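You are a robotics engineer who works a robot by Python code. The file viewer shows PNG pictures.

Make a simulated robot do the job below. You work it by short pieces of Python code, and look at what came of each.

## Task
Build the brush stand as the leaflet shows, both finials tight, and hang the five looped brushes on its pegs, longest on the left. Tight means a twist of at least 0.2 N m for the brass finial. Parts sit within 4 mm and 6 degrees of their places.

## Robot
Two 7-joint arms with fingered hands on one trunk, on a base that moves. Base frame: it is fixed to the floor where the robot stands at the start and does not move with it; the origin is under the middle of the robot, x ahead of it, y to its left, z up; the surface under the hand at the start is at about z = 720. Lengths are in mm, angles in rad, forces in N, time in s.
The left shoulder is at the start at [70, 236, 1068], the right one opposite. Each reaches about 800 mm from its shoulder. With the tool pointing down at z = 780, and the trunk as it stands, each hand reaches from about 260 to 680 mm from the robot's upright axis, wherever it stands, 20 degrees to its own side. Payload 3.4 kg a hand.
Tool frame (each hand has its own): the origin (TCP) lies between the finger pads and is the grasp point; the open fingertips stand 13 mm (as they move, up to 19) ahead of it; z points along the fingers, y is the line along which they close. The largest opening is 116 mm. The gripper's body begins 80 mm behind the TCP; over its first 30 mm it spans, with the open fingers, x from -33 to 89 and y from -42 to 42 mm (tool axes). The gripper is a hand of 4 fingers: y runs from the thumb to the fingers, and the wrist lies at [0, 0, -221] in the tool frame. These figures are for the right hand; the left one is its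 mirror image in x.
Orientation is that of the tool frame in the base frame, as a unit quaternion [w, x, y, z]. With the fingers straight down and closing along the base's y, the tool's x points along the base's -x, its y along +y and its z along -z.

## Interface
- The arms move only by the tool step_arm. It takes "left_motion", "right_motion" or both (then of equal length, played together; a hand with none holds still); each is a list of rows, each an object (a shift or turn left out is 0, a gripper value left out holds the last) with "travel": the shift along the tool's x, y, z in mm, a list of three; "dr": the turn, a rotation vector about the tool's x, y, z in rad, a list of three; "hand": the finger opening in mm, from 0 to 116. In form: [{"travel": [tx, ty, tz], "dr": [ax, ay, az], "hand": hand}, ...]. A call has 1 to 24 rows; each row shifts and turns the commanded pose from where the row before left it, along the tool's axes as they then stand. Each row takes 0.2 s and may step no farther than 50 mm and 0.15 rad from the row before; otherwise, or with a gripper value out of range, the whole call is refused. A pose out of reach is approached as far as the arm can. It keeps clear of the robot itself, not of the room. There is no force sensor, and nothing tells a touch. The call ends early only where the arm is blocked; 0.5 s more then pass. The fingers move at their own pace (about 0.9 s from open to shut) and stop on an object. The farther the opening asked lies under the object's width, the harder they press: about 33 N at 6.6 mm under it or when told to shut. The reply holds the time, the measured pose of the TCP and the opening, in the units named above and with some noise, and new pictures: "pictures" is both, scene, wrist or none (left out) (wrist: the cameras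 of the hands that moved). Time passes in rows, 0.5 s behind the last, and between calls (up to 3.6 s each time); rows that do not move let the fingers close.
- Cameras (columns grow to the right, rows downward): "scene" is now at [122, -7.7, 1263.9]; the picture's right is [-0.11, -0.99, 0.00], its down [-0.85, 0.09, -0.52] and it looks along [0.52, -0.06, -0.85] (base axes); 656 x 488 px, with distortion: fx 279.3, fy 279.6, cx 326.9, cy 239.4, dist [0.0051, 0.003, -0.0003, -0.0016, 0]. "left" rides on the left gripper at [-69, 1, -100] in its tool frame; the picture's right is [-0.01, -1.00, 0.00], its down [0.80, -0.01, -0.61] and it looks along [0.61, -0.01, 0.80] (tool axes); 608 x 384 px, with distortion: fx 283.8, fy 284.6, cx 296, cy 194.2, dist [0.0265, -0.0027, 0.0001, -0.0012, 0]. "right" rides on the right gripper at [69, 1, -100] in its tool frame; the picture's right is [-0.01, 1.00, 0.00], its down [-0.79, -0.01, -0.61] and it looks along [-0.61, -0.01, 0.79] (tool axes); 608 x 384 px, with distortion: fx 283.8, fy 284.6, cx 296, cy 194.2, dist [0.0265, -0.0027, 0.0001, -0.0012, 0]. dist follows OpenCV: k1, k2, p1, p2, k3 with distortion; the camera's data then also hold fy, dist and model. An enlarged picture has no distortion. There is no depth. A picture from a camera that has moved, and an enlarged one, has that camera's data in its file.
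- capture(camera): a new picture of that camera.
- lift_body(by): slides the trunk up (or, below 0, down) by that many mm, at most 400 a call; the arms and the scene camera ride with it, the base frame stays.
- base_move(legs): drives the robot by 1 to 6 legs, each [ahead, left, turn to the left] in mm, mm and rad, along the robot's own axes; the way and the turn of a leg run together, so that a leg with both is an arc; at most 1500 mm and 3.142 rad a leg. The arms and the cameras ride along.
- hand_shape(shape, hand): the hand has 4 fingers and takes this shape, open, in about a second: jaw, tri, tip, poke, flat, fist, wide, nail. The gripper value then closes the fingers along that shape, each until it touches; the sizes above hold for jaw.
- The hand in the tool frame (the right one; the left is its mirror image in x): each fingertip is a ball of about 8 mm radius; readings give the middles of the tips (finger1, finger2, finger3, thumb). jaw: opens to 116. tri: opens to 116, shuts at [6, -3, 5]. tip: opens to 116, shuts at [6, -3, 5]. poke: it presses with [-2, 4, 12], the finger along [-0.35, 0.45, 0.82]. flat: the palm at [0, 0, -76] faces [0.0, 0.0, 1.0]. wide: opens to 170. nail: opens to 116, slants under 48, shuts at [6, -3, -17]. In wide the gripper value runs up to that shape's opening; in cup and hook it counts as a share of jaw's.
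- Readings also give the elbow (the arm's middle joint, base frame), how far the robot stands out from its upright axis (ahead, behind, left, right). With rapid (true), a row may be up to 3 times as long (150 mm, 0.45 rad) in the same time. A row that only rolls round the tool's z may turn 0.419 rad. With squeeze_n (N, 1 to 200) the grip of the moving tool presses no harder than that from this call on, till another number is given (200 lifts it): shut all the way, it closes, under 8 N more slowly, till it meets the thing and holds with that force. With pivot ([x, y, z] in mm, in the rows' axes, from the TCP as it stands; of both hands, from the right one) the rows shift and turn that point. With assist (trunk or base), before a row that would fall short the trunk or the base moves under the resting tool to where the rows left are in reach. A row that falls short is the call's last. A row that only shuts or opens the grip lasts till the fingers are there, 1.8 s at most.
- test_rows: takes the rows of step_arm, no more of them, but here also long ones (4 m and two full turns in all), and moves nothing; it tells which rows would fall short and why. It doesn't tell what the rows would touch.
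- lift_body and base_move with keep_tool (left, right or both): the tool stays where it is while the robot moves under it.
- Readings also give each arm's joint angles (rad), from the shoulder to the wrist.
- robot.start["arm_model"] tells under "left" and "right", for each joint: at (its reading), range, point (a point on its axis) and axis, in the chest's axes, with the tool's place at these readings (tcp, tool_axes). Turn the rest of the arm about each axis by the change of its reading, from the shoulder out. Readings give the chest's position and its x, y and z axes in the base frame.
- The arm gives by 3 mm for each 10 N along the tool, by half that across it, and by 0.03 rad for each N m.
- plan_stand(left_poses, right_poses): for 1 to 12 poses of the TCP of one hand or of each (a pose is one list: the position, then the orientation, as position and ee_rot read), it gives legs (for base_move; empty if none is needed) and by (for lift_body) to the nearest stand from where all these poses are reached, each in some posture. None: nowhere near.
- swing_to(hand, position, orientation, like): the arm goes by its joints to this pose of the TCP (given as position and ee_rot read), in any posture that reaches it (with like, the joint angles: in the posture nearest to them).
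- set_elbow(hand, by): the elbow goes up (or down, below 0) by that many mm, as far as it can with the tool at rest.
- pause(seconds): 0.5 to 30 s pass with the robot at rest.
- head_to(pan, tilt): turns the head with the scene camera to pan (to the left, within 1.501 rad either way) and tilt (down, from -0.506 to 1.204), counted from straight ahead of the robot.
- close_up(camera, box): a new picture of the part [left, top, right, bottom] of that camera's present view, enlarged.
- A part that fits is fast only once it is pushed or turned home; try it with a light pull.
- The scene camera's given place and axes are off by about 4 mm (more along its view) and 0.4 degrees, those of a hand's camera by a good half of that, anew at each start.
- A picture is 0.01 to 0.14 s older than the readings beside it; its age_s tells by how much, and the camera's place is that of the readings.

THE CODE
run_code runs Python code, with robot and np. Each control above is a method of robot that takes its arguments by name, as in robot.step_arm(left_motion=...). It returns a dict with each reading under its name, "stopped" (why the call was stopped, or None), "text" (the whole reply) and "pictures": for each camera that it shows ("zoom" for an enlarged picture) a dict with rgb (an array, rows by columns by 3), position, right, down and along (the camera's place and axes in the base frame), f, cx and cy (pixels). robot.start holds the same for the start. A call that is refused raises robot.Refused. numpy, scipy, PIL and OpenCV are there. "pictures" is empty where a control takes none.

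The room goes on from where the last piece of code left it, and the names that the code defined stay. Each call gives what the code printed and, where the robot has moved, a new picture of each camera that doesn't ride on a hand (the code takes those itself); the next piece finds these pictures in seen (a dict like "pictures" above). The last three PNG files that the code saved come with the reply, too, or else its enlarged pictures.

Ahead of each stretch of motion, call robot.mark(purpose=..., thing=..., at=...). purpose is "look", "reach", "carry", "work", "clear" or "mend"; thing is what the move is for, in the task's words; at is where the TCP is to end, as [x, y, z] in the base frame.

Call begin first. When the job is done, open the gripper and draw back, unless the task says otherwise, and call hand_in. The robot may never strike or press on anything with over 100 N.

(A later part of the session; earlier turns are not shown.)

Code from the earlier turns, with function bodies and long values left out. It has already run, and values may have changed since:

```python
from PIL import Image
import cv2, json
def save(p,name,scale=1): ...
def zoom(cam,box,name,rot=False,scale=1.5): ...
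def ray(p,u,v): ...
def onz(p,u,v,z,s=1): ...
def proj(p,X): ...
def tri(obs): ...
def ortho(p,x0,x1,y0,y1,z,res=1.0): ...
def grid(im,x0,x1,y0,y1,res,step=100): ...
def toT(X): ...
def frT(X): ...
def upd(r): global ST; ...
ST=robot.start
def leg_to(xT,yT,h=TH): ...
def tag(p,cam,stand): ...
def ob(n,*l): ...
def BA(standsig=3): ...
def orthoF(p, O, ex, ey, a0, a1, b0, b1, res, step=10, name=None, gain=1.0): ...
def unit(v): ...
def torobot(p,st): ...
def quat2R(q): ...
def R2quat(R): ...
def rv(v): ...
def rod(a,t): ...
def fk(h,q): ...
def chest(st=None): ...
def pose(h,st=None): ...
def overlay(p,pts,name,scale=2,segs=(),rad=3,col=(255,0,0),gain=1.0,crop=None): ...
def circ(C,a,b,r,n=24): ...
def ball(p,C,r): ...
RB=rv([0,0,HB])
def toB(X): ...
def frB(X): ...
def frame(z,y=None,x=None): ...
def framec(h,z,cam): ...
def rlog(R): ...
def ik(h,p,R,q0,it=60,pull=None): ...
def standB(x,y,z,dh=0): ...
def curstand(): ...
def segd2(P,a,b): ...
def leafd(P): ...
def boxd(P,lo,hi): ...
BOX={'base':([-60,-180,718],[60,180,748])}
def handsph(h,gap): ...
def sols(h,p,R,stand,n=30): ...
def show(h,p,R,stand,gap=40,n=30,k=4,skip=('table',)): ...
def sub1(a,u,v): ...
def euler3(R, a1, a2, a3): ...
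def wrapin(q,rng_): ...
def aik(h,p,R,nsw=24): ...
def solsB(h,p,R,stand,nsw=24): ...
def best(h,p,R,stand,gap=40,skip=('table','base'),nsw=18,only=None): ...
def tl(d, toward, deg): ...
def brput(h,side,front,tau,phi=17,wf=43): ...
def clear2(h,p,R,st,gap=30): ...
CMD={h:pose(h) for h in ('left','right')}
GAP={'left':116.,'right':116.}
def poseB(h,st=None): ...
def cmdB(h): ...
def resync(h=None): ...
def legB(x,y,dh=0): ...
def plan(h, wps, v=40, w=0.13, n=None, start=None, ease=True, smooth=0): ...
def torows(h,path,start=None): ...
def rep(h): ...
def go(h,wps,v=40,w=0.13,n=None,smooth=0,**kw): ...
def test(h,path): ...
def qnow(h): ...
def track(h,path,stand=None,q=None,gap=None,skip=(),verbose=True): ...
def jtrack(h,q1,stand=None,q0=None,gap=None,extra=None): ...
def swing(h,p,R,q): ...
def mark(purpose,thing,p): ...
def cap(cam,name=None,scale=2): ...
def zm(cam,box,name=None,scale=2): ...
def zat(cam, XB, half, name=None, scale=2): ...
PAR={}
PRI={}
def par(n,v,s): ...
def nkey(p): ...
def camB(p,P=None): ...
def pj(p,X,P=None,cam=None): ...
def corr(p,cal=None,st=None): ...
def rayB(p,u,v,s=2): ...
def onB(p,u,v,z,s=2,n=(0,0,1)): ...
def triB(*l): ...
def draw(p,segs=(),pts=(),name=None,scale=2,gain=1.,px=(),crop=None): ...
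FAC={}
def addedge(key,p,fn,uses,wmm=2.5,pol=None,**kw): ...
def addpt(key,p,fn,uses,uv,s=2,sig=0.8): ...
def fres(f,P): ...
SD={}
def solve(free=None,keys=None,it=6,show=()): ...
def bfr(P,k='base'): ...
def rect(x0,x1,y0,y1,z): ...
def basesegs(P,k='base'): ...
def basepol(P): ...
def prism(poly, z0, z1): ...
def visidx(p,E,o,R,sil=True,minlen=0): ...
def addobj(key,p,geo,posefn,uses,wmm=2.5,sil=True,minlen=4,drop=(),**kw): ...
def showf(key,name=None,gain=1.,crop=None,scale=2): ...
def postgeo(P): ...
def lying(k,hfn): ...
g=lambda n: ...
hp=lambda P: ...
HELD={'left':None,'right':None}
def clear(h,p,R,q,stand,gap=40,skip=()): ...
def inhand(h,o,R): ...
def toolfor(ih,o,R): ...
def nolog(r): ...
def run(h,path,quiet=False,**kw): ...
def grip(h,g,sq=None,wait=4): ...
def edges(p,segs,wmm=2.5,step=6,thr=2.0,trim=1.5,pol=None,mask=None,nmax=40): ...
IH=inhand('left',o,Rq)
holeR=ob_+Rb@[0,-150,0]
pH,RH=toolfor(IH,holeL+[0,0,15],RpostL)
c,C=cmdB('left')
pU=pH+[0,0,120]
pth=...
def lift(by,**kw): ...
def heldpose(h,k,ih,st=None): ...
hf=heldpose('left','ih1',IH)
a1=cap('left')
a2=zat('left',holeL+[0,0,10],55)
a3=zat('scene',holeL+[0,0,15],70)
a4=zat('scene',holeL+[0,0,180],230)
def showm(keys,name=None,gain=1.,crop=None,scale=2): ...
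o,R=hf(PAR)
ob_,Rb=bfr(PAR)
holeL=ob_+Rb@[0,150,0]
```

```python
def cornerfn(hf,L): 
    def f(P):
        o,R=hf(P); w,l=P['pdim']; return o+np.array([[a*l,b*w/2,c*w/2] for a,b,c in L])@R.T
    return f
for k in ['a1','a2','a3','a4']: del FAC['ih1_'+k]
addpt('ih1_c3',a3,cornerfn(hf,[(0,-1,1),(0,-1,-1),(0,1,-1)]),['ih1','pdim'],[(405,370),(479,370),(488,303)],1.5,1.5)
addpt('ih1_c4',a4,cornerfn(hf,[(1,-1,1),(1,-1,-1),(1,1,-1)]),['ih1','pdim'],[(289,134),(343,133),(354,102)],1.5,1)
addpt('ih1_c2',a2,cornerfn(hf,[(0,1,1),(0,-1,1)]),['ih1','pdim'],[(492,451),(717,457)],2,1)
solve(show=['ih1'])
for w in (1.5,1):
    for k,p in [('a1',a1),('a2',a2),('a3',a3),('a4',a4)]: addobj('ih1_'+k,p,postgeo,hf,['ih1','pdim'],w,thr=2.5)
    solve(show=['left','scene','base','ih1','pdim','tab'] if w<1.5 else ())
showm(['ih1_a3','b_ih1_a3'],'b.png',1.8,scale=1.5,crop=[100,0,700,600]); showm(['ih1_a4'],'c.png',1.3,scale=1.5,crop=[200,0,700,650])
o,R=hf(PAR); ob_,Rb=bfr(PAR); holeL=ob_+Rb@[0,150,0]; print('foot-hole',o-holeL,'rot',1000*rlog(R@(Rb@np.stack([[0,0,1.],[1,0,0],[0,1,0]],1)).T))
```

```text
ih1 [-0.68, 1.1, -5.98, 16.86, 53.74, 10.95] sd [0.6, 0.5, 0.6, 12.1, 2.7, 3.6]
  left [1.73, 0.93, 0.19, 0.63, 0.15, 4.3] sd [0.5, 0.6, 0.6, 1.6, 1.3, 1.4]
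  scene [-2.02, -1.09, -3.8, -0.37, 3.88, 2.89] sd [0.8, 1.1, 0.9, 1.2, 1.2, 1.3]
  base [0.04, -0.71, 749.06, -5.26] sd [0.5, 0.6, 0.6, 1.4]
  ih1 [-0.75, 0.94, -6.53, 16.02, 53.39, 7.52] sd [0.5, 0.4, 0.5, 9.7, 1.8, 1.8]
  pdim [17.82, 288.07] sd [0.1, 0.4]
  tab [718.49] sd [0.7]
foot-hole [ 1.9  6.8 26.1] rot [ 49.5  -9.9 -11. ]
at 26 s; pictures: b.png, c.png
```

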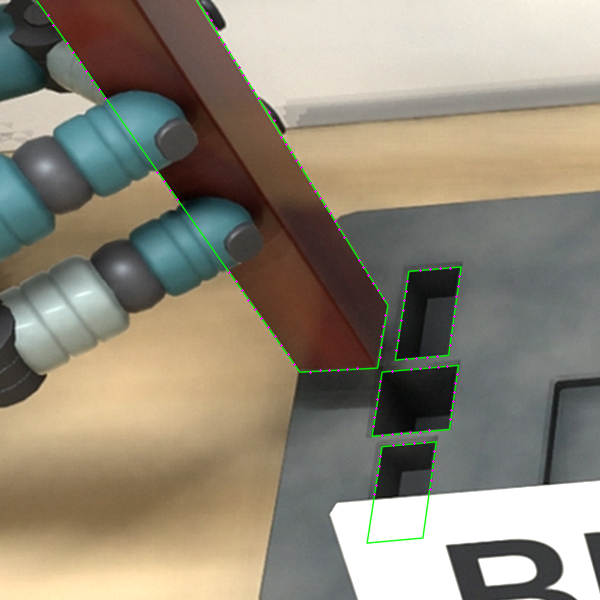

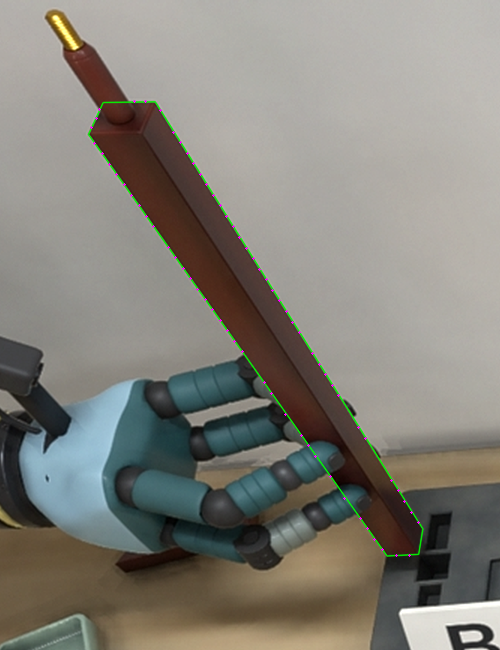

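```python
def delta(h,o,R,o2,R2):
    # commanded tool pose that takes the held thing from (o,R) to (o2,R2)
    p,T=poseB(h); c,C=cmdB(h); D=R2@R.T; pn=o2+D@(p-o); return c+(pn-p),D@C
RpostL=Rb@np.stack([[0,0,1.],[1,0,0],[0,1,0]],1)
pc,Rc_=delta('left',o,R,holeL+[0,0,4.5],RpostL)
go('left',[(pc,Rc_)],n=5)
def meas_post(h,k,ih,hole,Rt,w0=2,top=True):
    hf=heldpose(h,k,ih); pics={'a':cap(h),'b':zat(h,hole+[0,0,5],50),'c':zat('scene',hole+[0,0,15],70)}
    if top: pics['d']=zat('scene',hole+[0,0,170],230)
    for w in (w0,1):
        for n,p in pics.items(): addobj(k+n,p,postgeo,hf,[k,'pdim'],w,thr=2.5,mask=lambda c,X:X[2]<750.5)
        for n in 'bc': addedge('b'+k+n,pics[n],basesegs,['base','bdim'],1.2,pol=basepol,thr=1.5)
        solve()
    o,R=hf(PAR); ob_,Rb=bfr(PAR); hole2=ob_+Rb@[0,150*np.sign(hole[1]),0]; print(k,np.round(PAR[k],1),'base',PAR['base'],'foot-hole',o-hole2,'rot',1000*rlog(R@Rt.T))
    Image.fromarray(np.hstack([showm([k+'b','b'+k+'b'],None,1.3,crop=[250,50,970,718]),showm([k+'c','b'+k+'c'],None,1.8,scale=1.5,crop=[200,20,750,688])])).save('a.png')
    return o,R,hole2
par('ih2',PAR['ih1'],[1.5,1.5,1.5,15,15,10])
o,R,holeL=meas_post('left','ih2',IH,holeL,RpostL)
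```

```text
left t 27.2 at [  0.1 156.2 837.6] err [-1.2 -0.3 -0.5] rot err mrad [ 5.3  5.5 -4. ] gap 15.4 q [1.15, 0.91, -1.86, 0.88, 0.15, 1.59, 2.49] elb [-250.  333. 1024.] chest z 1110.1
ih2 [-1.5  0.1 -6.3 15.7 52.2  7.1] base [ -0.2  -1.  749.3  -5.7] foot-hole [-2.4  0.2  4.4] rot [ 4.1  5.9 -3.7]
at 27 s; pictures: scene, a.png
```

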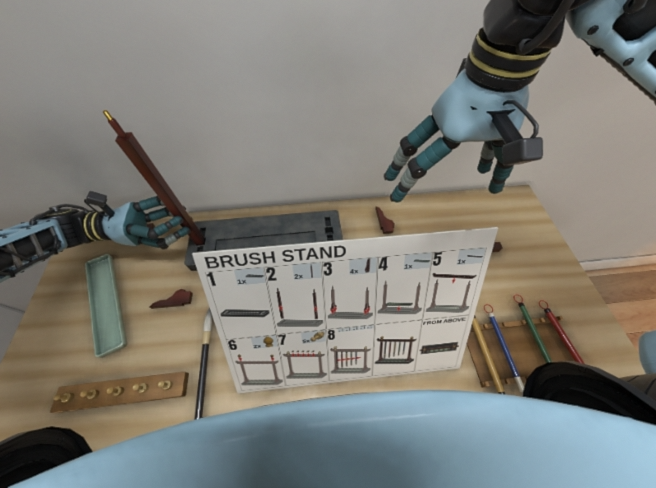

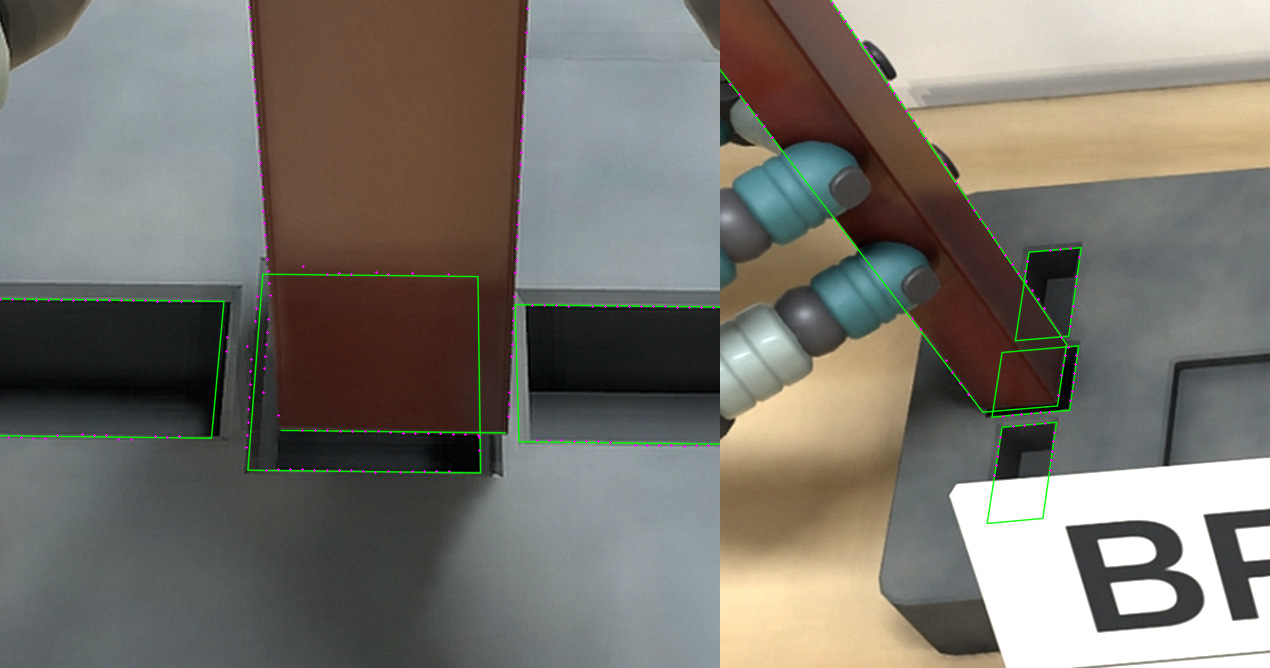

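```python
def nkey(p):
    k='n_%s_%s'%(p['cam'],p['t'])
    if k not in PAR: par(k,np.zeros(6),[.5,.5,.5,1.5,1.5,1.5])
    return k
for k in PRI:
    if k.startswith('n_'): PRI[k][1][:]=[.5,.5,.5,1.5,1.5,1.5]
def hidden(p,polys):
    P_=[cv2.convexHull(pj(p,V).astype(np.float32)) for V in polys]
    return lambda c,X: any(cv2.pointPolygonTest(h,(float(c[0]),float(c[1])),True)>-3 for h in P_)
def postverts(o,R,l=120): return o+np.array([[a,b,c] for a in (0,l) for b in (-9,9) for c in (-9,9)])@R.T
for w in (2,1):
    for n in 'bc': p=FAC['bih2'+n]['p']; addedge('bih2'+n,p,basesegs,['base','bdim'],w,pol=basepol,thr=1.5,mask=hidden(p,[postverts(o,R)]))
    solve()
o,R=heldpose('left','ih2',IH)(PAR); ob_,Rb=bfr(PAR); holeL=ob_+Rb@[0,150,0]; print(o-holeL,PAR['n_left_27.2'],PAR['base'])
c,C=cmdB('left')
mark('work','left post',c+[1.5,0,-27])
go('left',[(c+[1.5,0,-1.5],C),(c+[1.5,0,-13],C)],v=4)
zat('left',holeL+[0,0,5],50,'a.png',1.5); print(ST['left_fingertips'])
```

```text
[-1.8  0.2  4.4] [-0.8  0.4  0.1 -0.5 -1.4  0.1] [ -0.3  -0.8 749.4  -5.5]
left t 28.5 at [  2.3 156.6 824.4] err [-0.4  0.1 -0.7] rot err mrad [ 5.3  5.5 -4. ] gap 15.4 q [1.11, 0.85, -1.85, 0.8, 0.16, 1.62, 2.48] elb [-241.  324. 1013.] chest z 1110.1
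[[-18.8, 14.3, 3.7], [19.0, 14.1, 4.3], [19.3, -13.1, 4.0], [-19.2, -13.0, 3.1]]
at 29 s; pictures: scene, a.png
```

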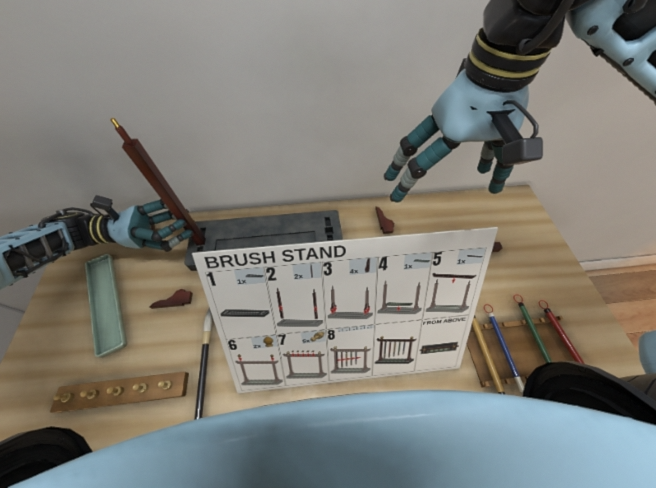

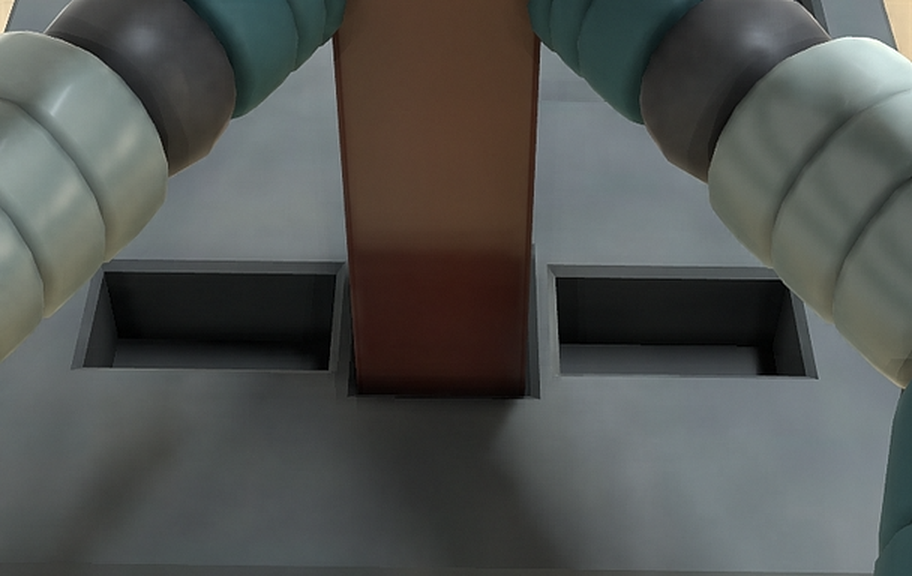

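```python
print('depth post',onB(a2,620,483,holeL+[0,-9.4,0],n=Rb[:,1])-holeL,'bracket',onB(a2,350,459,holeL+[0,-6.6,0],n=Rb[:,1])-holeL)
c,C=cmdB('left'); z0=poseB('left')[0][2]
go('left',[(c+[-.3,0,-17],C)],n=7)
print('moved',poseB('left')[0][2]-z0,ST['left_fingertips'])
def post_top(side,name='a.png'):
    ob_,Rb=bfr(PAR); hole=ob_+Rb@[0,150*side,0]; p=zat('scene',hole+[0,0,170],230); k='ps%d_%s'%(side,ST['time']); par(k,[-20,0,0],[10,15,15]); Rt=Rb@np.stack([[0,0,1.],[1,0,0],[0,1,0]],1)
    def pf(P):
        ob_,Rb=bfr(P); Rr=rv(np.array([P[k][1],P[k][2],0])/1000); R=Rr@Rb@np.stack([[0,0,1.],[1,0,0],[0,1,0]],1); return ob_+Rb@[0,P['bdim'][0]*side,0]+R[:,0]*P[k][0],R
    pz=zat('scene',hole+[0,0,275],60)
    for w in (4,2,1):
        addobj(k,p,postgeo,pf,[k,'pdim','base'],w,thr=2.5,mask=lambda c,X:X[2]<850); addobj(k+'z',pz,postgeo,pf,[k,'pdim','base'],w,thr=2.5,mask=lambda c,X:X[2]<850); solve(free=[k],keys=[k,k+'z'])
    print(k,PAR[k],SD[k],'shoulder',pf(PAR)[0]+pf(PAR)[1][:,0]*PAR['pdim'][1]); showf(k+'z',name,scale=1.2); del FAC[k],FAC[k+'z']
post_top(1)
```

```text
depth post [  1.4  -9.4 -24. ] bracket [ 28.3  -6.8 -14.1]
left t 30.3 at [  1.2 156.6 810.7] err [-1.3  0.1  2.6] rot err mrad [ 4.1  2.5 -3. ] gap 15.4 q [1.07, 0.79, -1.85, 0.69, 0.18, 1.67, 2.46] elb [-237.  312. 1002.] chest z 1110.1
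moved -13.699999999999932 [[-18.8, 14.3, 3.7], [19.0, 14.1, 4.3], [19.3, -13.1, 4.0], [-19.2, -13.0, 3.1]]
ps1_30.3 [-23.4   0.4   9.1] [1.4 4.7 6.9] shoulder [   2.9  149.  1014. ]
at 30 s; pictures: scene, a.png
```

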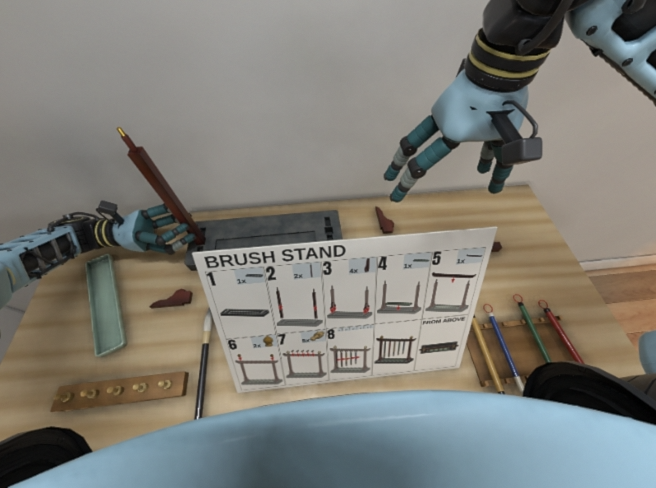

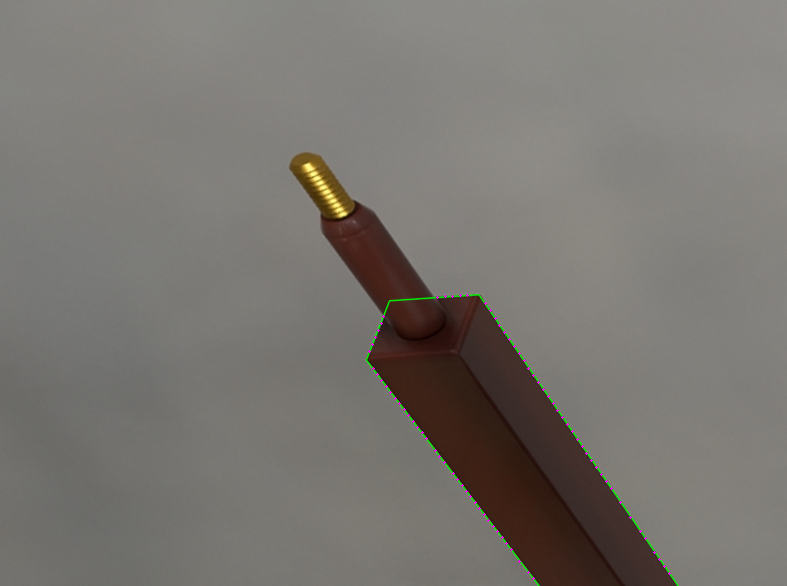

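```python
c,C=cmdB('left'); pre=zat('left',holeL+[0,0,5],50)
go('left',[(c+[0,0,-3.5],C)],n=3); print(ST['left_fingertips'])
pA=zat('left',holeL+[0,0,5],50)
def basez(p,k):
    # camera height over the base, from the bracket holes alone
    par(k,PAR['base'],[5,5,5,20]); fn=lambda P:basesegs(P,k)
    idx=[i for i in range(24) if i%12>=4]
    for w in (2,1): addedge(k,p,lambda P:basesegs(P,k)[idx],[k],w,pol=lambda P:[basepol(P)[i] for i in idx],thr=1.5); solve(free=[k],keys=[k])
    o=camB(p)[0]-(PAR[k][:3]-PAR['base'][:3]); del FAC[k]; return o
print(basez(pre,'tmp'),basez(pA,'tmp'))
```

```text
left t 31.3 at [  0.9 156.6 810.4] err [-1.6  0.1  5.8] rot err mrad [-3.1 -0.1 -2.1] gap 15.4 q [1.06, 0.78, -1.84, 0.66, 0.18, 1.68, 2.45] elb [-237.  308.  999.] chest z 1109.7
[[-18.8, 14.3, 3.7], [19.0, 14.1, 4.3], [19.3, -13.1, 4.0], [-19.2, -13.0, 3.1]]
[ -0.7 255.6 882.2] [ -1.2 255.9 881.3]
at 31 s; pictures: scene, 115_zoom.png, 118_zoom.png
```

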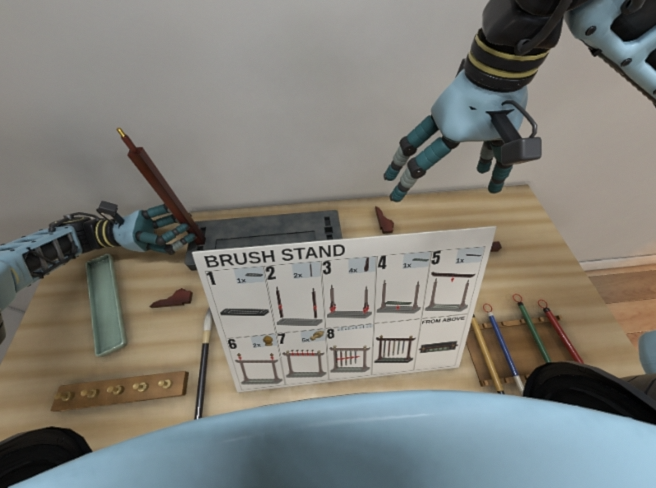

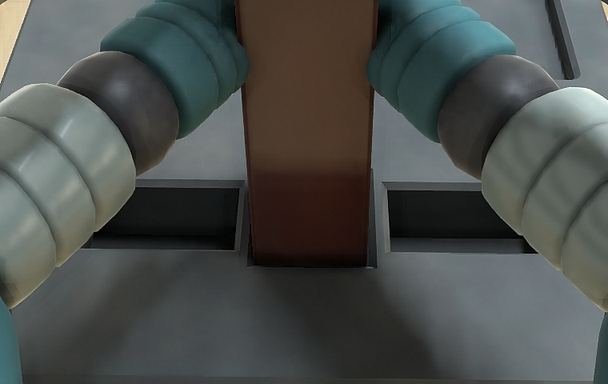

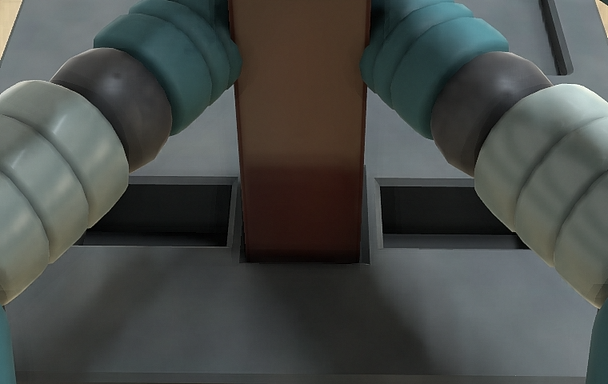

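```python
def shift(p,q):
    a=cv2.cvtColor(p['rgb'].astype(np.uint8),cv2.COLOR_RGB2GRAY).astype(np.float32); b=cv2.cvtColor(q['rgb'].astype(np.uint8),cv2.COLOR_RGB2GRAY).astype(np.float32)
    M=np.eye(2,3,dtype=np.float32); cc,M=cv2.findTransformECC(a,b,M,cv2.MOTION_TRANSLATION,(3,100,1e-5),None,5); return M[:,2].round(2),round(cc,3)
def boxat(cam,XB,half):
    p=cap(cam); q=corr(p); X=frB(XB); u,v=proj(q,X)[0]; H,W=p['rgb'].shape[:2]; a=max(half*p['f']/((X-q['position'])@q['along']),W/12.5); b=a*H/W
    u=np.clip(u,a,W-a); v=np.clip(v,b,H-b); return [u-a,v-b,u+a,v+b]
bx1=boxat('scene',holeL+[0,0,275],40); bx2=boxat('scene',holeR,40)
t1,t2=zm('scene',bx1),zm('scene',bx2)
print('px per mm up',pj(t1,[holeL+[0,0,276]])-pj(t1,[holeL+[0,0,275]]))
c,C=cmdB('left')
go('left',[(c+[0.5,0,9],C)],n=4)
u1,u2=zm('scene',bx1,'a.png',1),zm('scene',bx2); print(shift(t1,u1),shift(t2,u2))
```

```text
px per mm up [[-2.5 -3.4]]
left t 32.5 at [  3.2 156.6 812.8] err [ 0.3  0.1 -0.8] rot err mrad [5.4 7.4 0.2] gap 15.7 q [1.08, 0.81, -1.84, 0.72, 0.17, 1.65, 2.46] elb [-238.  317. 1002.] chest z 1110.1
(array([ -1.6, -20.9], dtype=float32), 0.984) (array([5.3, 5.6], dtype=float32), 0.987)
at 33 s; pictures: scene, a.png
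```

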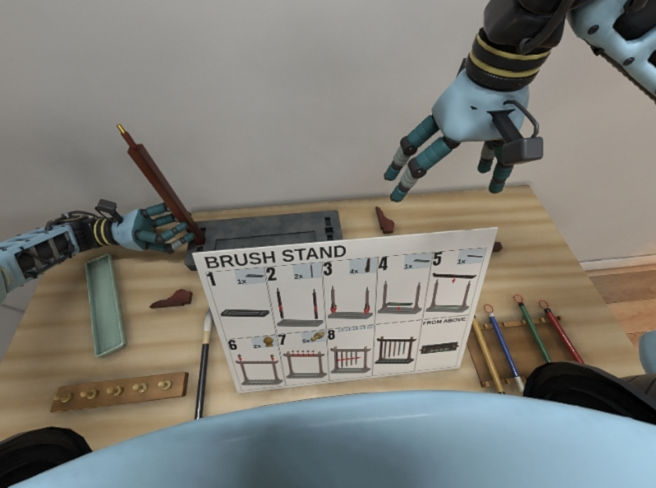

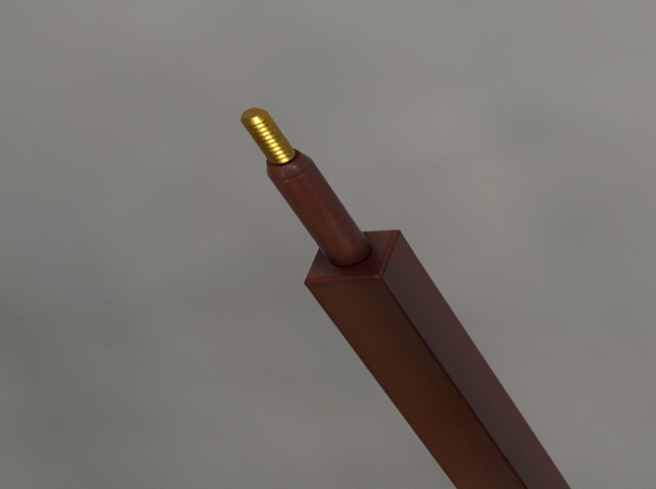

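```python
pB=zat('left',holeL+[0,0,5],50); print(basez(pB,'tmp'),camB(pB)[0],camB(pA)[0],camB(pre)[0])
sB=zat('scene',holeL+[-10,10,0],70)
Image.fromarray(np.hstack([draw(pA,basesegs(PAR),gain=1.5,crop=[300,150,900,700]),draw(pB,basesegs(PAR),gain=1.5,crop=[300,150,900,700])])).save('a.png')
ob_,Rb=bfr(PAR)
draw(sB,list(basesegs(PAR))+[(ob_+Rb@a,ob_+Rb@b) for z in (0,-30) for a,b in rect(-60,60,-180,180,z)],name='b.png',gain=1.6,scale=1.5)
```

```text
[  0.4 256.3 886.9] [  0.8 254.8 885.8] [ -1.9 256.2 881.8] [ -2.1 256.6 882.8]
at 33 s; pictures: a.png, b.png
```

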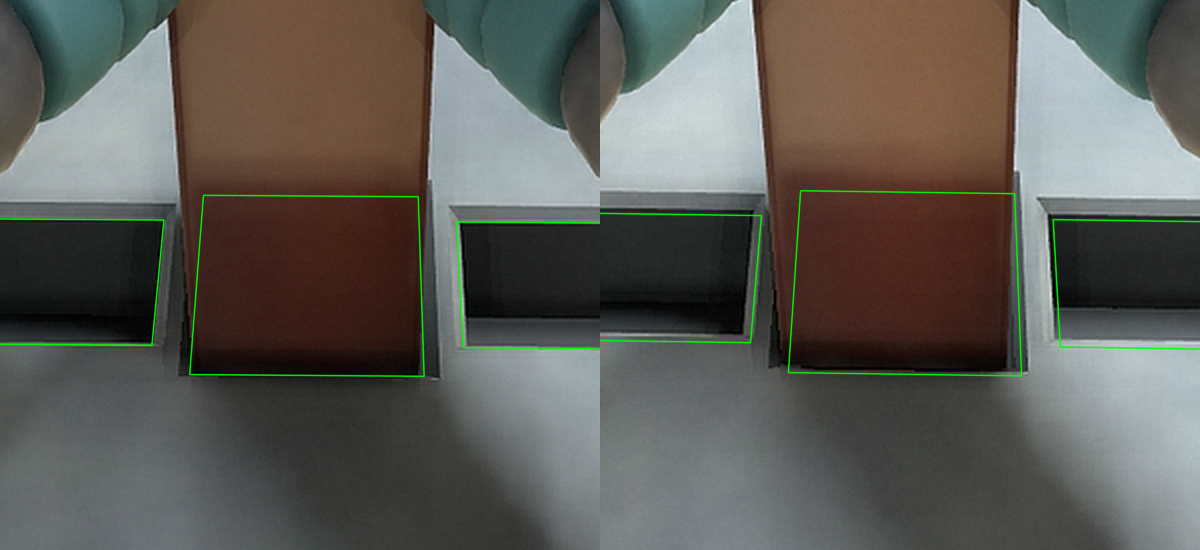

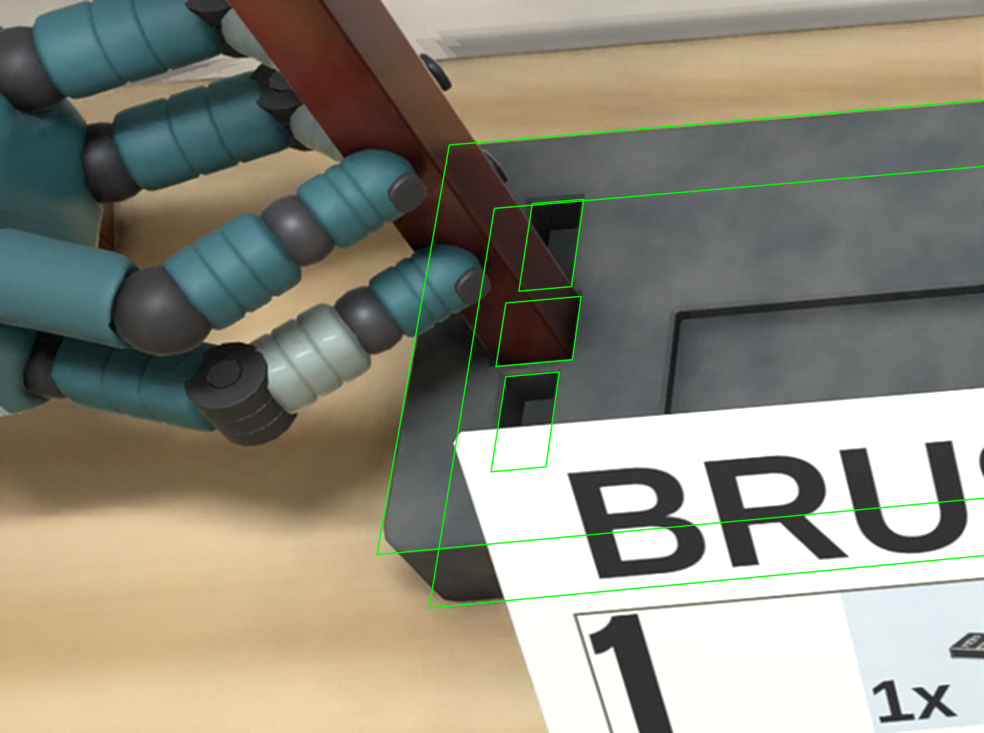

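```python
c,C=cmdB('left'); mark('mend','left post',c-[0,0,3])
go('left',[(c+[-0.5,0,24],C)],n=5)
par('ih3',PAR['ih2'],[1.5,1.5,1.5,15,15,10])
o,R,holeL=meas_post('left','ih3',IH,holeL,RpostL); zh=poseB('left')[0][2]-(o-holeL)[2]; print('TCP z with foot at the top',zh)
```

```text
left t 34.6 at [  1.8 156.3 838.5] err [-0.7 -0.2  0.9] rot err mrad [ 7.1  3.4 -4. ] gap 15.7 q [1.14, 0.9, -1.84, 0.87, 0.14, 1.59, 2.5] elb [-249.  336. 1021.] chest z 1110.2
ih3 [-0.5  0.8 -6.1 31.5 47.5  1.1] base [ -0.4  -0.3 749.6  -5.5] foot-hole [ 0.5 -0.4  4.1] rot [  1.4  10.7 -19.1]
TCP z with foot at the top 834.4125918770422
at 35 s; pictures: scene, a.png
```

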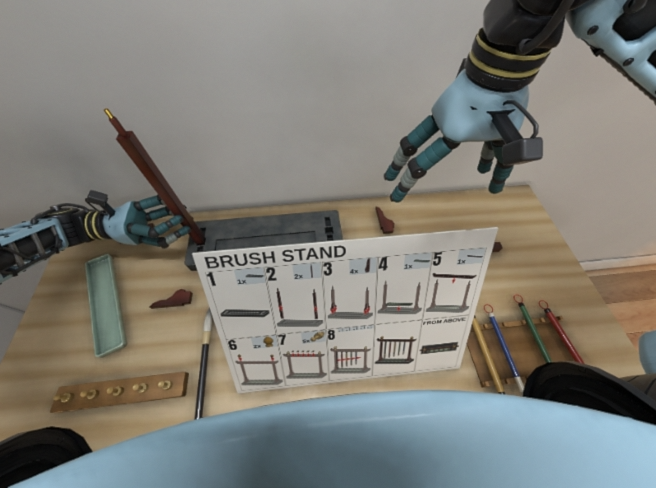

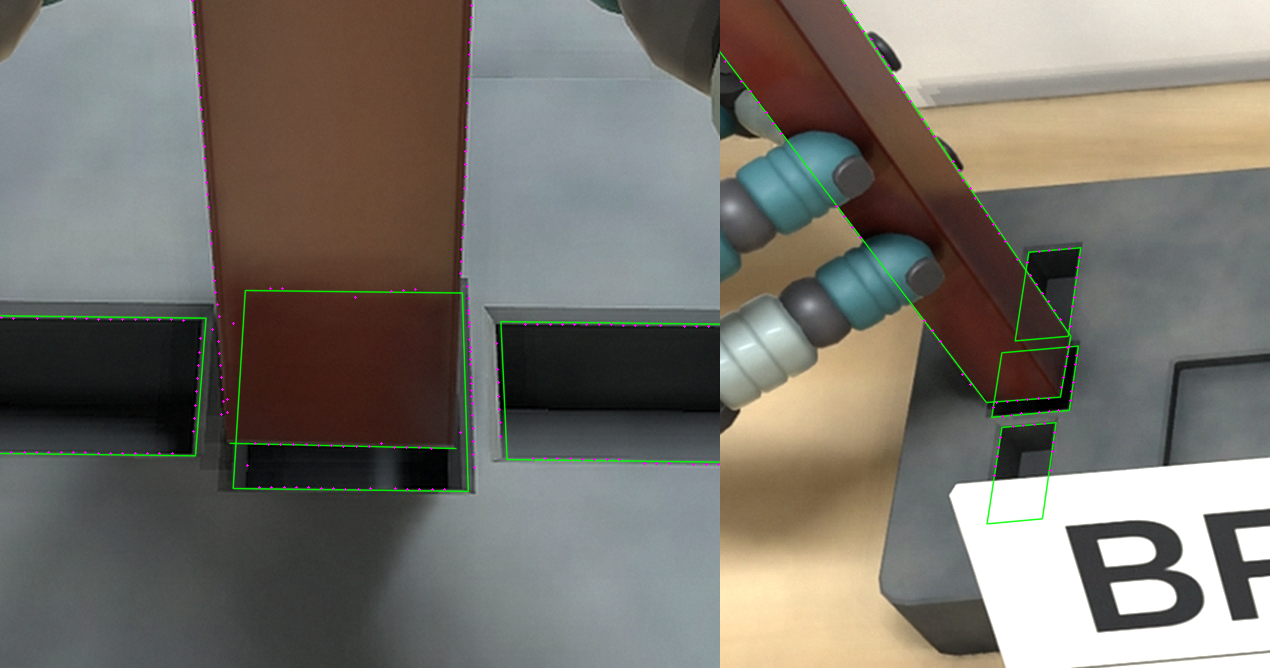

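```python
pc,Rc_=delta('left',o,R,holeL+[0,0,3],Rb@np.stack([[0,0,1.],[1,0,0],[0,1,0]],1))
mark('work','left post',pc-[0,0,27])
pth=plan('left',[(pc,Rc_)],n=1)+plan('left',[(pc-[0,0,24],Rc_)],n=5,start=(pc,Rc_),ease=False)+plan('left',[(pc-[0,0,35],Rc_)],n=5,start=(pc-[0,0,24],Rc_),ease=False)
run('left',pth); print(ST['left_fingertips'])
pA=zat('left',holeL+[0,0,5],50); print(basez(pA,'tmp')); t1,t2=zm('scene',bx1),zm('scene',bx2)
go('left',[(pc-[0,0,24.5],Rc_)],n=4)
pB=zat('left',holeL+[0,0,5],50); print(basez(pB,'tmp')); u1,u2=zm('scene',bx1,'a.png',1),zm('scene',bx2); print(shift(t1,u1),shift(t2,u2))
```

```text
left t 37.2 at [  0.3 156.4 809.3] err [-0.7 -0.7  7.8] rot err mrad [-2.5 -3.7 -1.1] gap 15.5 q [1.05, 0.8, -1.82, 0.7, 0.18, 1.65, 2.44] elb [-239.  315. 1000.] chest z 1110.2
[[-18.8, 14.3, 3.7], [19.0, 14.1, 4.3], [19.3, -13.1, 4.0], [-19.4, -11.6, 3.0]]
[ -5.7 256.4 880.8]
left t 38.5 at [  0.6 156.5 810.8] err [-0.4 -0.5 -1.2] rot err mrad [ 5.9  4.  -5. ] gap 15.5 q [1.06, 0.84, -1.82, 0.77, 0.16, 1.62, 2.45] elb [-243.  321. 1007.] chest z 1110.7
[ -7.5 255.8 882.6]
(array([-1.2, -5.4], dtype=float32), 0.993) (array([7.5, 7.8], dtype=float32), 0.98)
at 38 s; pictures: scene, a.png
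```

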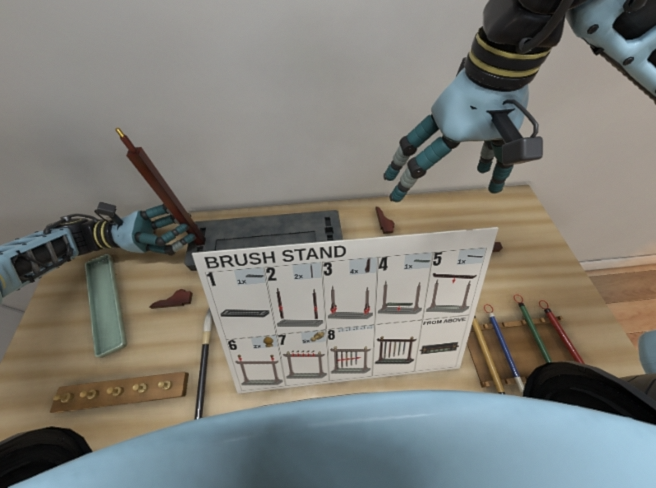

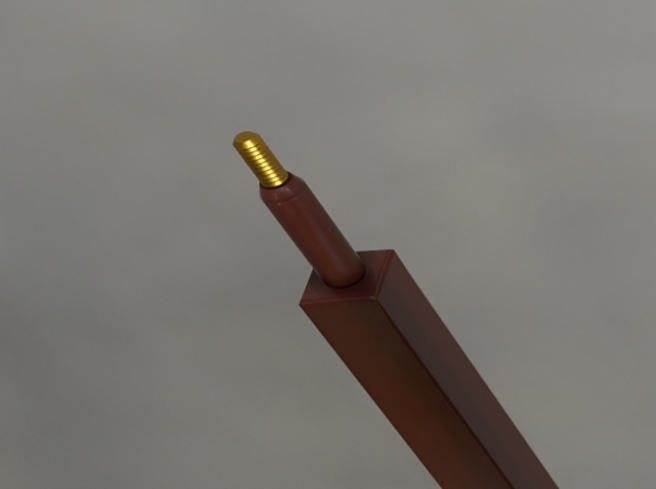

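```python
c,C=cmdB('left'); go('left',[(c+[0,0,2.5],C)],n=2)
pC=zat('left',holeL+[0,0,5],50,'a.png',1.2); v1,v2=zm('scene',bx1),zm('scene',bx2); print(shift(u1,v1),shift(u2,v2)); print(camB(pB)[0],camB(pC)[0])
```

```text
left t 39.2 at [  0.7 156.2 815. ] err [-0.3 -0.8  0.5] rot err mrad [ 6.   5.9 -2.9] gap 15.5 q [1.07, 0.85, -1.82, 0.78, 0.16, 1.61, 2.45] elb [-245.  323. 1011.] chest z 1110.9
(array([-10.2, -13.5], dtype=float32), 0.993) (array([-0.4, -0.2], dtype=float32), 0.998)
[ -6.8 254.3 882.6] [ -4.1 254.8 886.4]
at 39 s; pictures: scene, a.png
```

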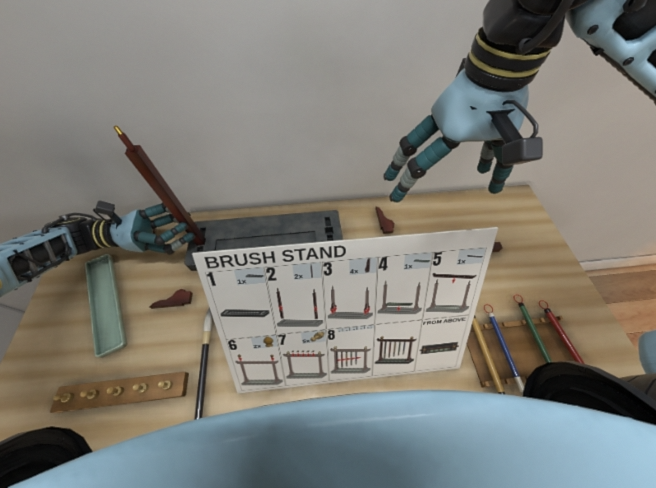

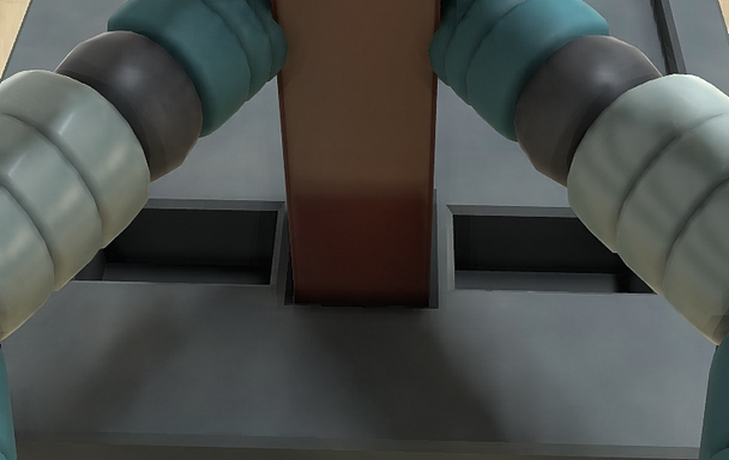

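```python
c,C=cmdB('left'); mark('work','left post',c-[0,0,5])
go('left',[(c+[0,0,-6.5],C)],n=3)
c,C=cmdB('left'); HELD['left']=None
BOX['postL']=([-9,141,748],[9,159,1055])
Rk=framec('left',tl([0,0,-1],[0,-1,0],20),[0,1,0]); pk=np.array([-131,222,728.])-Rk[:,2]*85
pth=[[c,C,30.],[c,C,46.],[c+[0,0,1],C,46.]]+plan('left',[(c+[0,45,10],C,46),(c+[-60,95,35],C@rv(.45*rlog(C.T@Rk)),46),(pk,Rk,46)],start=(c+[0,0,1],C),v=32,w=.12,smooth=1)
for r_ in pth: r_[2]=max(r_[2],46.) if r_ is not pth[0] else 46.
track('left',pth[5:]); 
mark('clear','left post',pk); run('left',pth)
post_top(1)
o,Rq=lying('post2',hp)(PAR); ax=Rq[:,0]; L=150
Rp2=framec('right',tl([0,0,-1],-ax,5),ax); pg2=o+ax*L; pg2[2]=734.3; ph2=pg2-Rp2[:,2]*95; print(pg2)
for q in solsB('right',ph2,Rp2,curstand(),24):
    if clear('right',ph2,Rp2,q,curstand(),46)['leaf'][0]>25 and q[2]<0: print(np.round(q,2).tolist()); jtrack('right',q)
```

```text
left t 40.0 at [ -0.3 156.8 810.5] err [-1.2 -0.3  2.5] rot err mrad [ 2.8  1.1 -2. ] gap 15.5 q [1.06, 0.82, -1.82, 0.74, 0.16, 1.63, 2.44] elb [-240.  320. 1004.] chest z 1109.9
  ik fails at 7 [1.73, 1.4, -2.57, 1.51, 0.4, 1.03, 3.0]
  ik fails at 8 [1.71, 1.43, -2.57, 1.56, 0.45, 0.96, 3.0]
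  ik fails at 9 [1.7, 1.47, -2.57, 1.63, 0.49, 0.87, 3.0]
  ik fails at 10 [1.7, 1.52, -2.57, 1.71, 0.54, 0.76, 3.0]
  ik fails at 13 [-0.83, 2.57, -0.59, 1.97, 1.44, 1.14, 3.0]
  ik fails at 14 [-0.78, 2.57, -0.6, 2.06, 1.49, 1.05, 3.0]
  ik fails at 15 [-0.73, 2.57, -0.6, 2.14, 1.56, 0.94, 3.0]
  ik fails at 16 [-0.68, 2.57, -0.59, 2.22, 1.64, 0.83, 3.0]
  ik fails at 17 [-0.63, 2.57, -0.56, 2.28, 1.74, 0.7, 3.0]
  track 27 rows; end q [-0.42, 2.22, -0.28, 2.01, 2.52, -0.66, 3.0] {'wall': (69, 'hand', 0), 'leaf': (168, 'hand', 3), 'table': (35, 'hand', 0), 'base': (48, 'hand', 0), 'postL': (38, 'hand', 0)}
['left hand out of reach, approached as far as the arm can: row 14 (row 14: joint 3, 7 at its end (1 is at the shoulder); short by 7.0 mm and 0.105 rad)']
['left hand out of reach, approached as far as the arm can: row 1 (row 1: joint 3, 7 at its end (1 is at the shoulder); short by 3.0 mm and 0.105 rad)']
left t 44.6 at [-37.5 234.  830.2] err [ 93.5 -17.1  22.3] rot err mrad [   42.1 -1797.5 -1289.8] gap 46.3 q [1.7, 1.41, -2.51, 1.51, 0.36, 1.04, 3.01] elb [-354.  404. 1098.] chest z 1113.2
ps1_44.6 [-20.8  -5.2   3.3] [1.4 4.9 7. ] shoulder [   1.3  150.9 1016.6]
[ -69.  -405.5  734.3]
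[0.74, 1.09, -0.82, 2.01, -1.95, 1.76, -2.32]
  joint path {'wall': (84, 'hand', np.float64(0.7)), 'leaf': (2, 'hand', np.float64(0.25)), 'table': (96, 'hand', np.float64(1.0)), 'base': (161, 'hand', np.float64(0.8)), 'postL': (364, 'hand', np.float64(0.0))} mid [[-96.0, -299.0, 992.0], [-75.0, -323.0, 940.0], [-66.0, -356.0, 885.0]]
[0.74, 1.09, -0.82, 2.01, 1.19, -1.76, 0.82]
  joint path {'wall': (-64, 'hand', np.float64(0.75)), 'leaf': (14, 'hand', np.float64(1.0)), 'table': (96, 'hand', np.float64(1.0)), 'base': (173, 'hand', np.float64(0.9)), 'postL': (246, 'hand', np.float64(0.35))} mid [[-154.0, -110.0, 1133.0], [18.0, -144.0, 1236.0], [135.0, -298.0, 1033.0]]
[0.49, 0.91, -0.48, 2.01, -2.14, 1.95, -2.42]
  joint path {'wall': (81, 'hand', np.float64(0.7)), 'leaf': (6, 'hand', np.float64(0.25)), 'table': (96, 'hand', np.float64(1.0)), 'base': (160, 'hand', np.float64(0.8)), 'postL': (364, 'hand', np.float64(0.0))} mid [[-92.0, -295.0, 996.0], [-69.0, -316.0, 945.0], [-60.0, -350.0, 889.0]]
[0.49, 0.91, -0.48, 2.01, 1.0, -1.95, 0.72]
  joint path {'wall': (-66, 'hand', np.float64(0.75)), 'leaf': (14, 'hand', np.float64(1.0)), 'table': (96, 'hand', np.float64(1.0)), 'base': (179, 'hand', np.float64(0.9)), 'postL': (245, 'hand', np.float64(0.35))} mid [[-149.0, -99.0, 1149.0], [28.0, -155.0, 1264.0], [143.0, -316.0, 1045.0]]
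[2.2, 1.0, -2.52, 2.01, -1.48, 1.14, -2.23]
  joint path {'wall': (89, 'hand', np.float64(0.7)), 'leaf': (-8, 'hand', np.float64(0.25)), 'table': (96, 'hand', np.float64(1.0)), 'base': (142, 'hand', np.float64(0.75)), 'postL': (358, 'hand', np.float64(0.3))} mid [[-105.0, -278.0, 986.0], [-86.0, -295.0, 931.0], [-72.0, -337.0, 877.0]]
[2.2, 1.0, -2.52, 2.01, 1.66, -1.14, 0.91]
  joint path {'wall': (-33, 'hand', np.float64(0.75)), 'leaf': (13, 'hand', np.float64(0.2)), 'table': (96, 'hand', np.float64(1.0)), 'base': (138, 'hand', np.float64(0.85)), 'postL': (206, 'hand', np.float64(0.5))} mid [[-198.0, -122.0, 1081.0], [-65.0, -66.0, 1143.0], [85.0, -203.0, 988.0]]
[1.84, 1.15, -2.08, 2.01, -1.64, 1.35, -2.23]
  joint path {'wall': (85, 'hand', np.float64(0.7)), 'leaf': (-2, 'hand', np.float64(0.25)), 'table': (96, 'hand', np.float64(1.0)), 'base': (156, 'hand', np.float64(0.75)), 'postL': (364, 'hand', np.float64(0.0))} mid [[-100.0, -294.0, 990.0], [-80.0, -317.0, 938.0], [-68.0, -353.0, 883.0]]
[1.84, 1.15, -2.08, 2.01, 1.5, -1.35, 0.92]
  joint path {'wall': (-50, 'hand', np.float64(0.75)), 'leaf': (14, 'hand', np.float64(1.0)), 'table': (96, 'hand', np.float64(1.0)), 'base': (156, 'hand', np.float64(0.85)), 'postL': (223, 'hand', np.float64(0.45))} mid [[-179.0, -121.0, 1095.0], [-30.0, -93.0, 1173.0], [108.0, -240.0, 1009.0]]
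[1.24, 1.19, -1.4, 2.01, -1.79, 1.56, -2.26]
  joint path {'wall': (85, 'hand', np.float64(0.7)), 'leaf': (0, 'hand', np.float64(0.25)), 'table': (96, 'hand', np.float64(1.0)), 'base': (161, 'hand', np.float64(0.75)), 'postL': (364, 'hand', np.float64(0.0))} mid [[-98.0, -300.0, 991.0], [-78.0, -324.0, 939.0], [-67.0, -357.0, 884.0]]
[1.24, 1.19, -1.4, 2.01, 1.35, -1.56, 0.88]
  joint path {'wall': (-59, 'hand', np.float64(0.75)), 'leaf': (14, 'hand', np.float64(1.0)), 'table': (96, 'hand', np.float64(1.0)), 'base': (167, 'hand', np.float64(0.9)), 'postL': (239, 'hand', np.float64(0.4))} mid [[-164.0, -117.0, 1114.0], [-2.0, -121.0, 1206.0], [124.0, -272.0, 1022.0]]
at 45 s; pictures: scene, a.png
```

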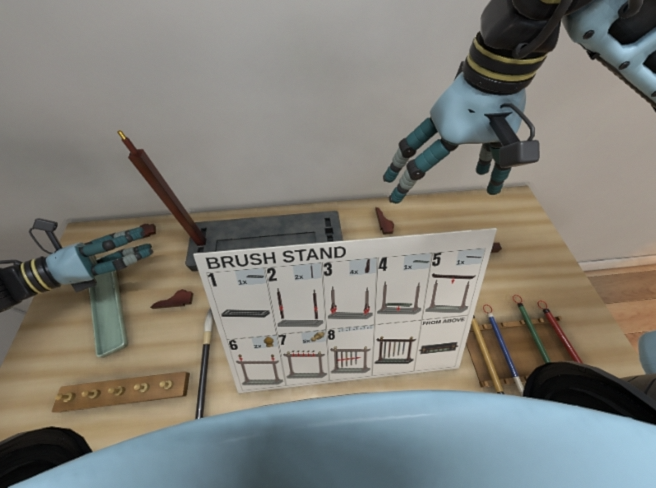

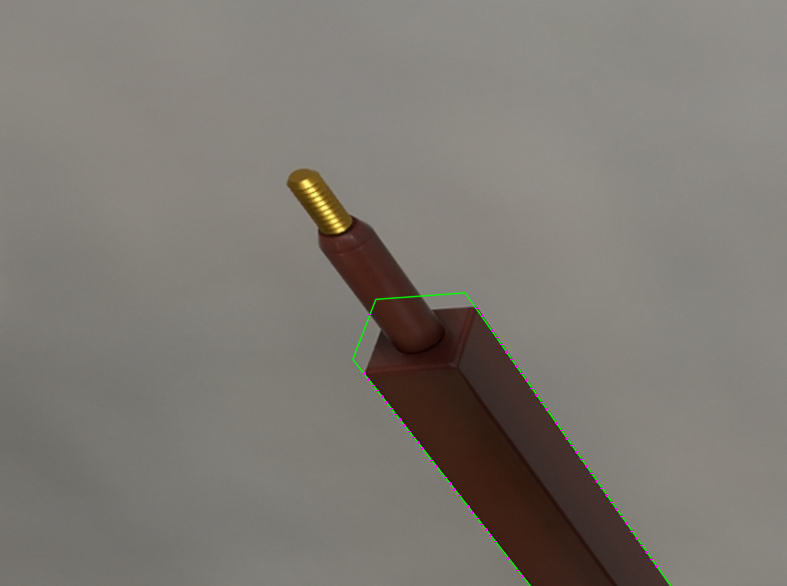

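```python
resync('left')
def run(h,path,quiet=False,**kw):
    for i in range(0,len(path),24):
        ch=path[i:i+24]; rows=torows(h,ch); r=upd(robot.step_arm(**{h+'_motion':rows},**kw))
        CMD[h]=(frB(ch[-1][0]),RB@ch[-1][1]); GAP[h]=ch[-1][2]
        extra=[l for l in r['text'].split('\n') if not any(l.startswith(k) for k in ('time','left_','right_','trunk','robot x','stands','chest','head')) and 'allow a turn' not in l]
        if extra: print(extra)
        if r.get('stopped') or any('out of reach' in l for l in extra): rep(h); resync(h); raise RuntimeError('fell short')
    if not quiet: rep(h)
    return True
def test(h,path):
    k=max(1,int(np.ceil(len(path)/24))); sub=path[::-1][::k][::-1]
    t=robot.test_rows(**{h+'_motion':torows(h,sub)})['text'].split('\n'+h+' fingertips')[0]; print(t); return t.startswith('every row is in reach')
def track(h,path,stand=None,q=None,gap=None,skip=(),verbose=True):
    global TOK,TW
    stand=stand or curstand(); q=qnow(h) if q is None else q; worst={}; bad=[]
    for i,(p,R,g) in enumerate(path):
        q,ok=ik(h,stand[1].T@(p-stand[0]),stand[1].T@R,q)
        if not ok: bad.append(i)
        for k,v in clear(h,p,R,q,stand,g if gap is None else gap,skip).items():
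            if k not in worst or v[0]<worst[k][0]: worst[k]=v+(i,)
    if verbose: print('  track',len(path),'rows; ik fails',bad,'end q',np.round(q,2).tolist(),{k:v for k,v in worst.items() if v[0]<60})
    TOK=not bad; TW=min(v[0] for v in worst.values()); return q
s5=zat('scene',[-30,-420,730],200,'a.png',1.2)
dn=[0,0,-1]
pth=plan('right',[([-95,-330,1040],framec('right',dn,[0,-1,0]),46),([-66,-390,975],framec('right',dn,[1,0,0]),46),(ph2,Rp2,46)],v=32,w=.215,smooth=2)
track('right',pth); test('right',pth)
```

```text
track 23 rows; ik fails [] end q [1.13, 1.18, -1.28, 2.01, -1.82, 1.6, -2.27] {'leaf': (41, 'hand', 2)}
every row is in reach
at 45 s; pictures: scene, a.png
```

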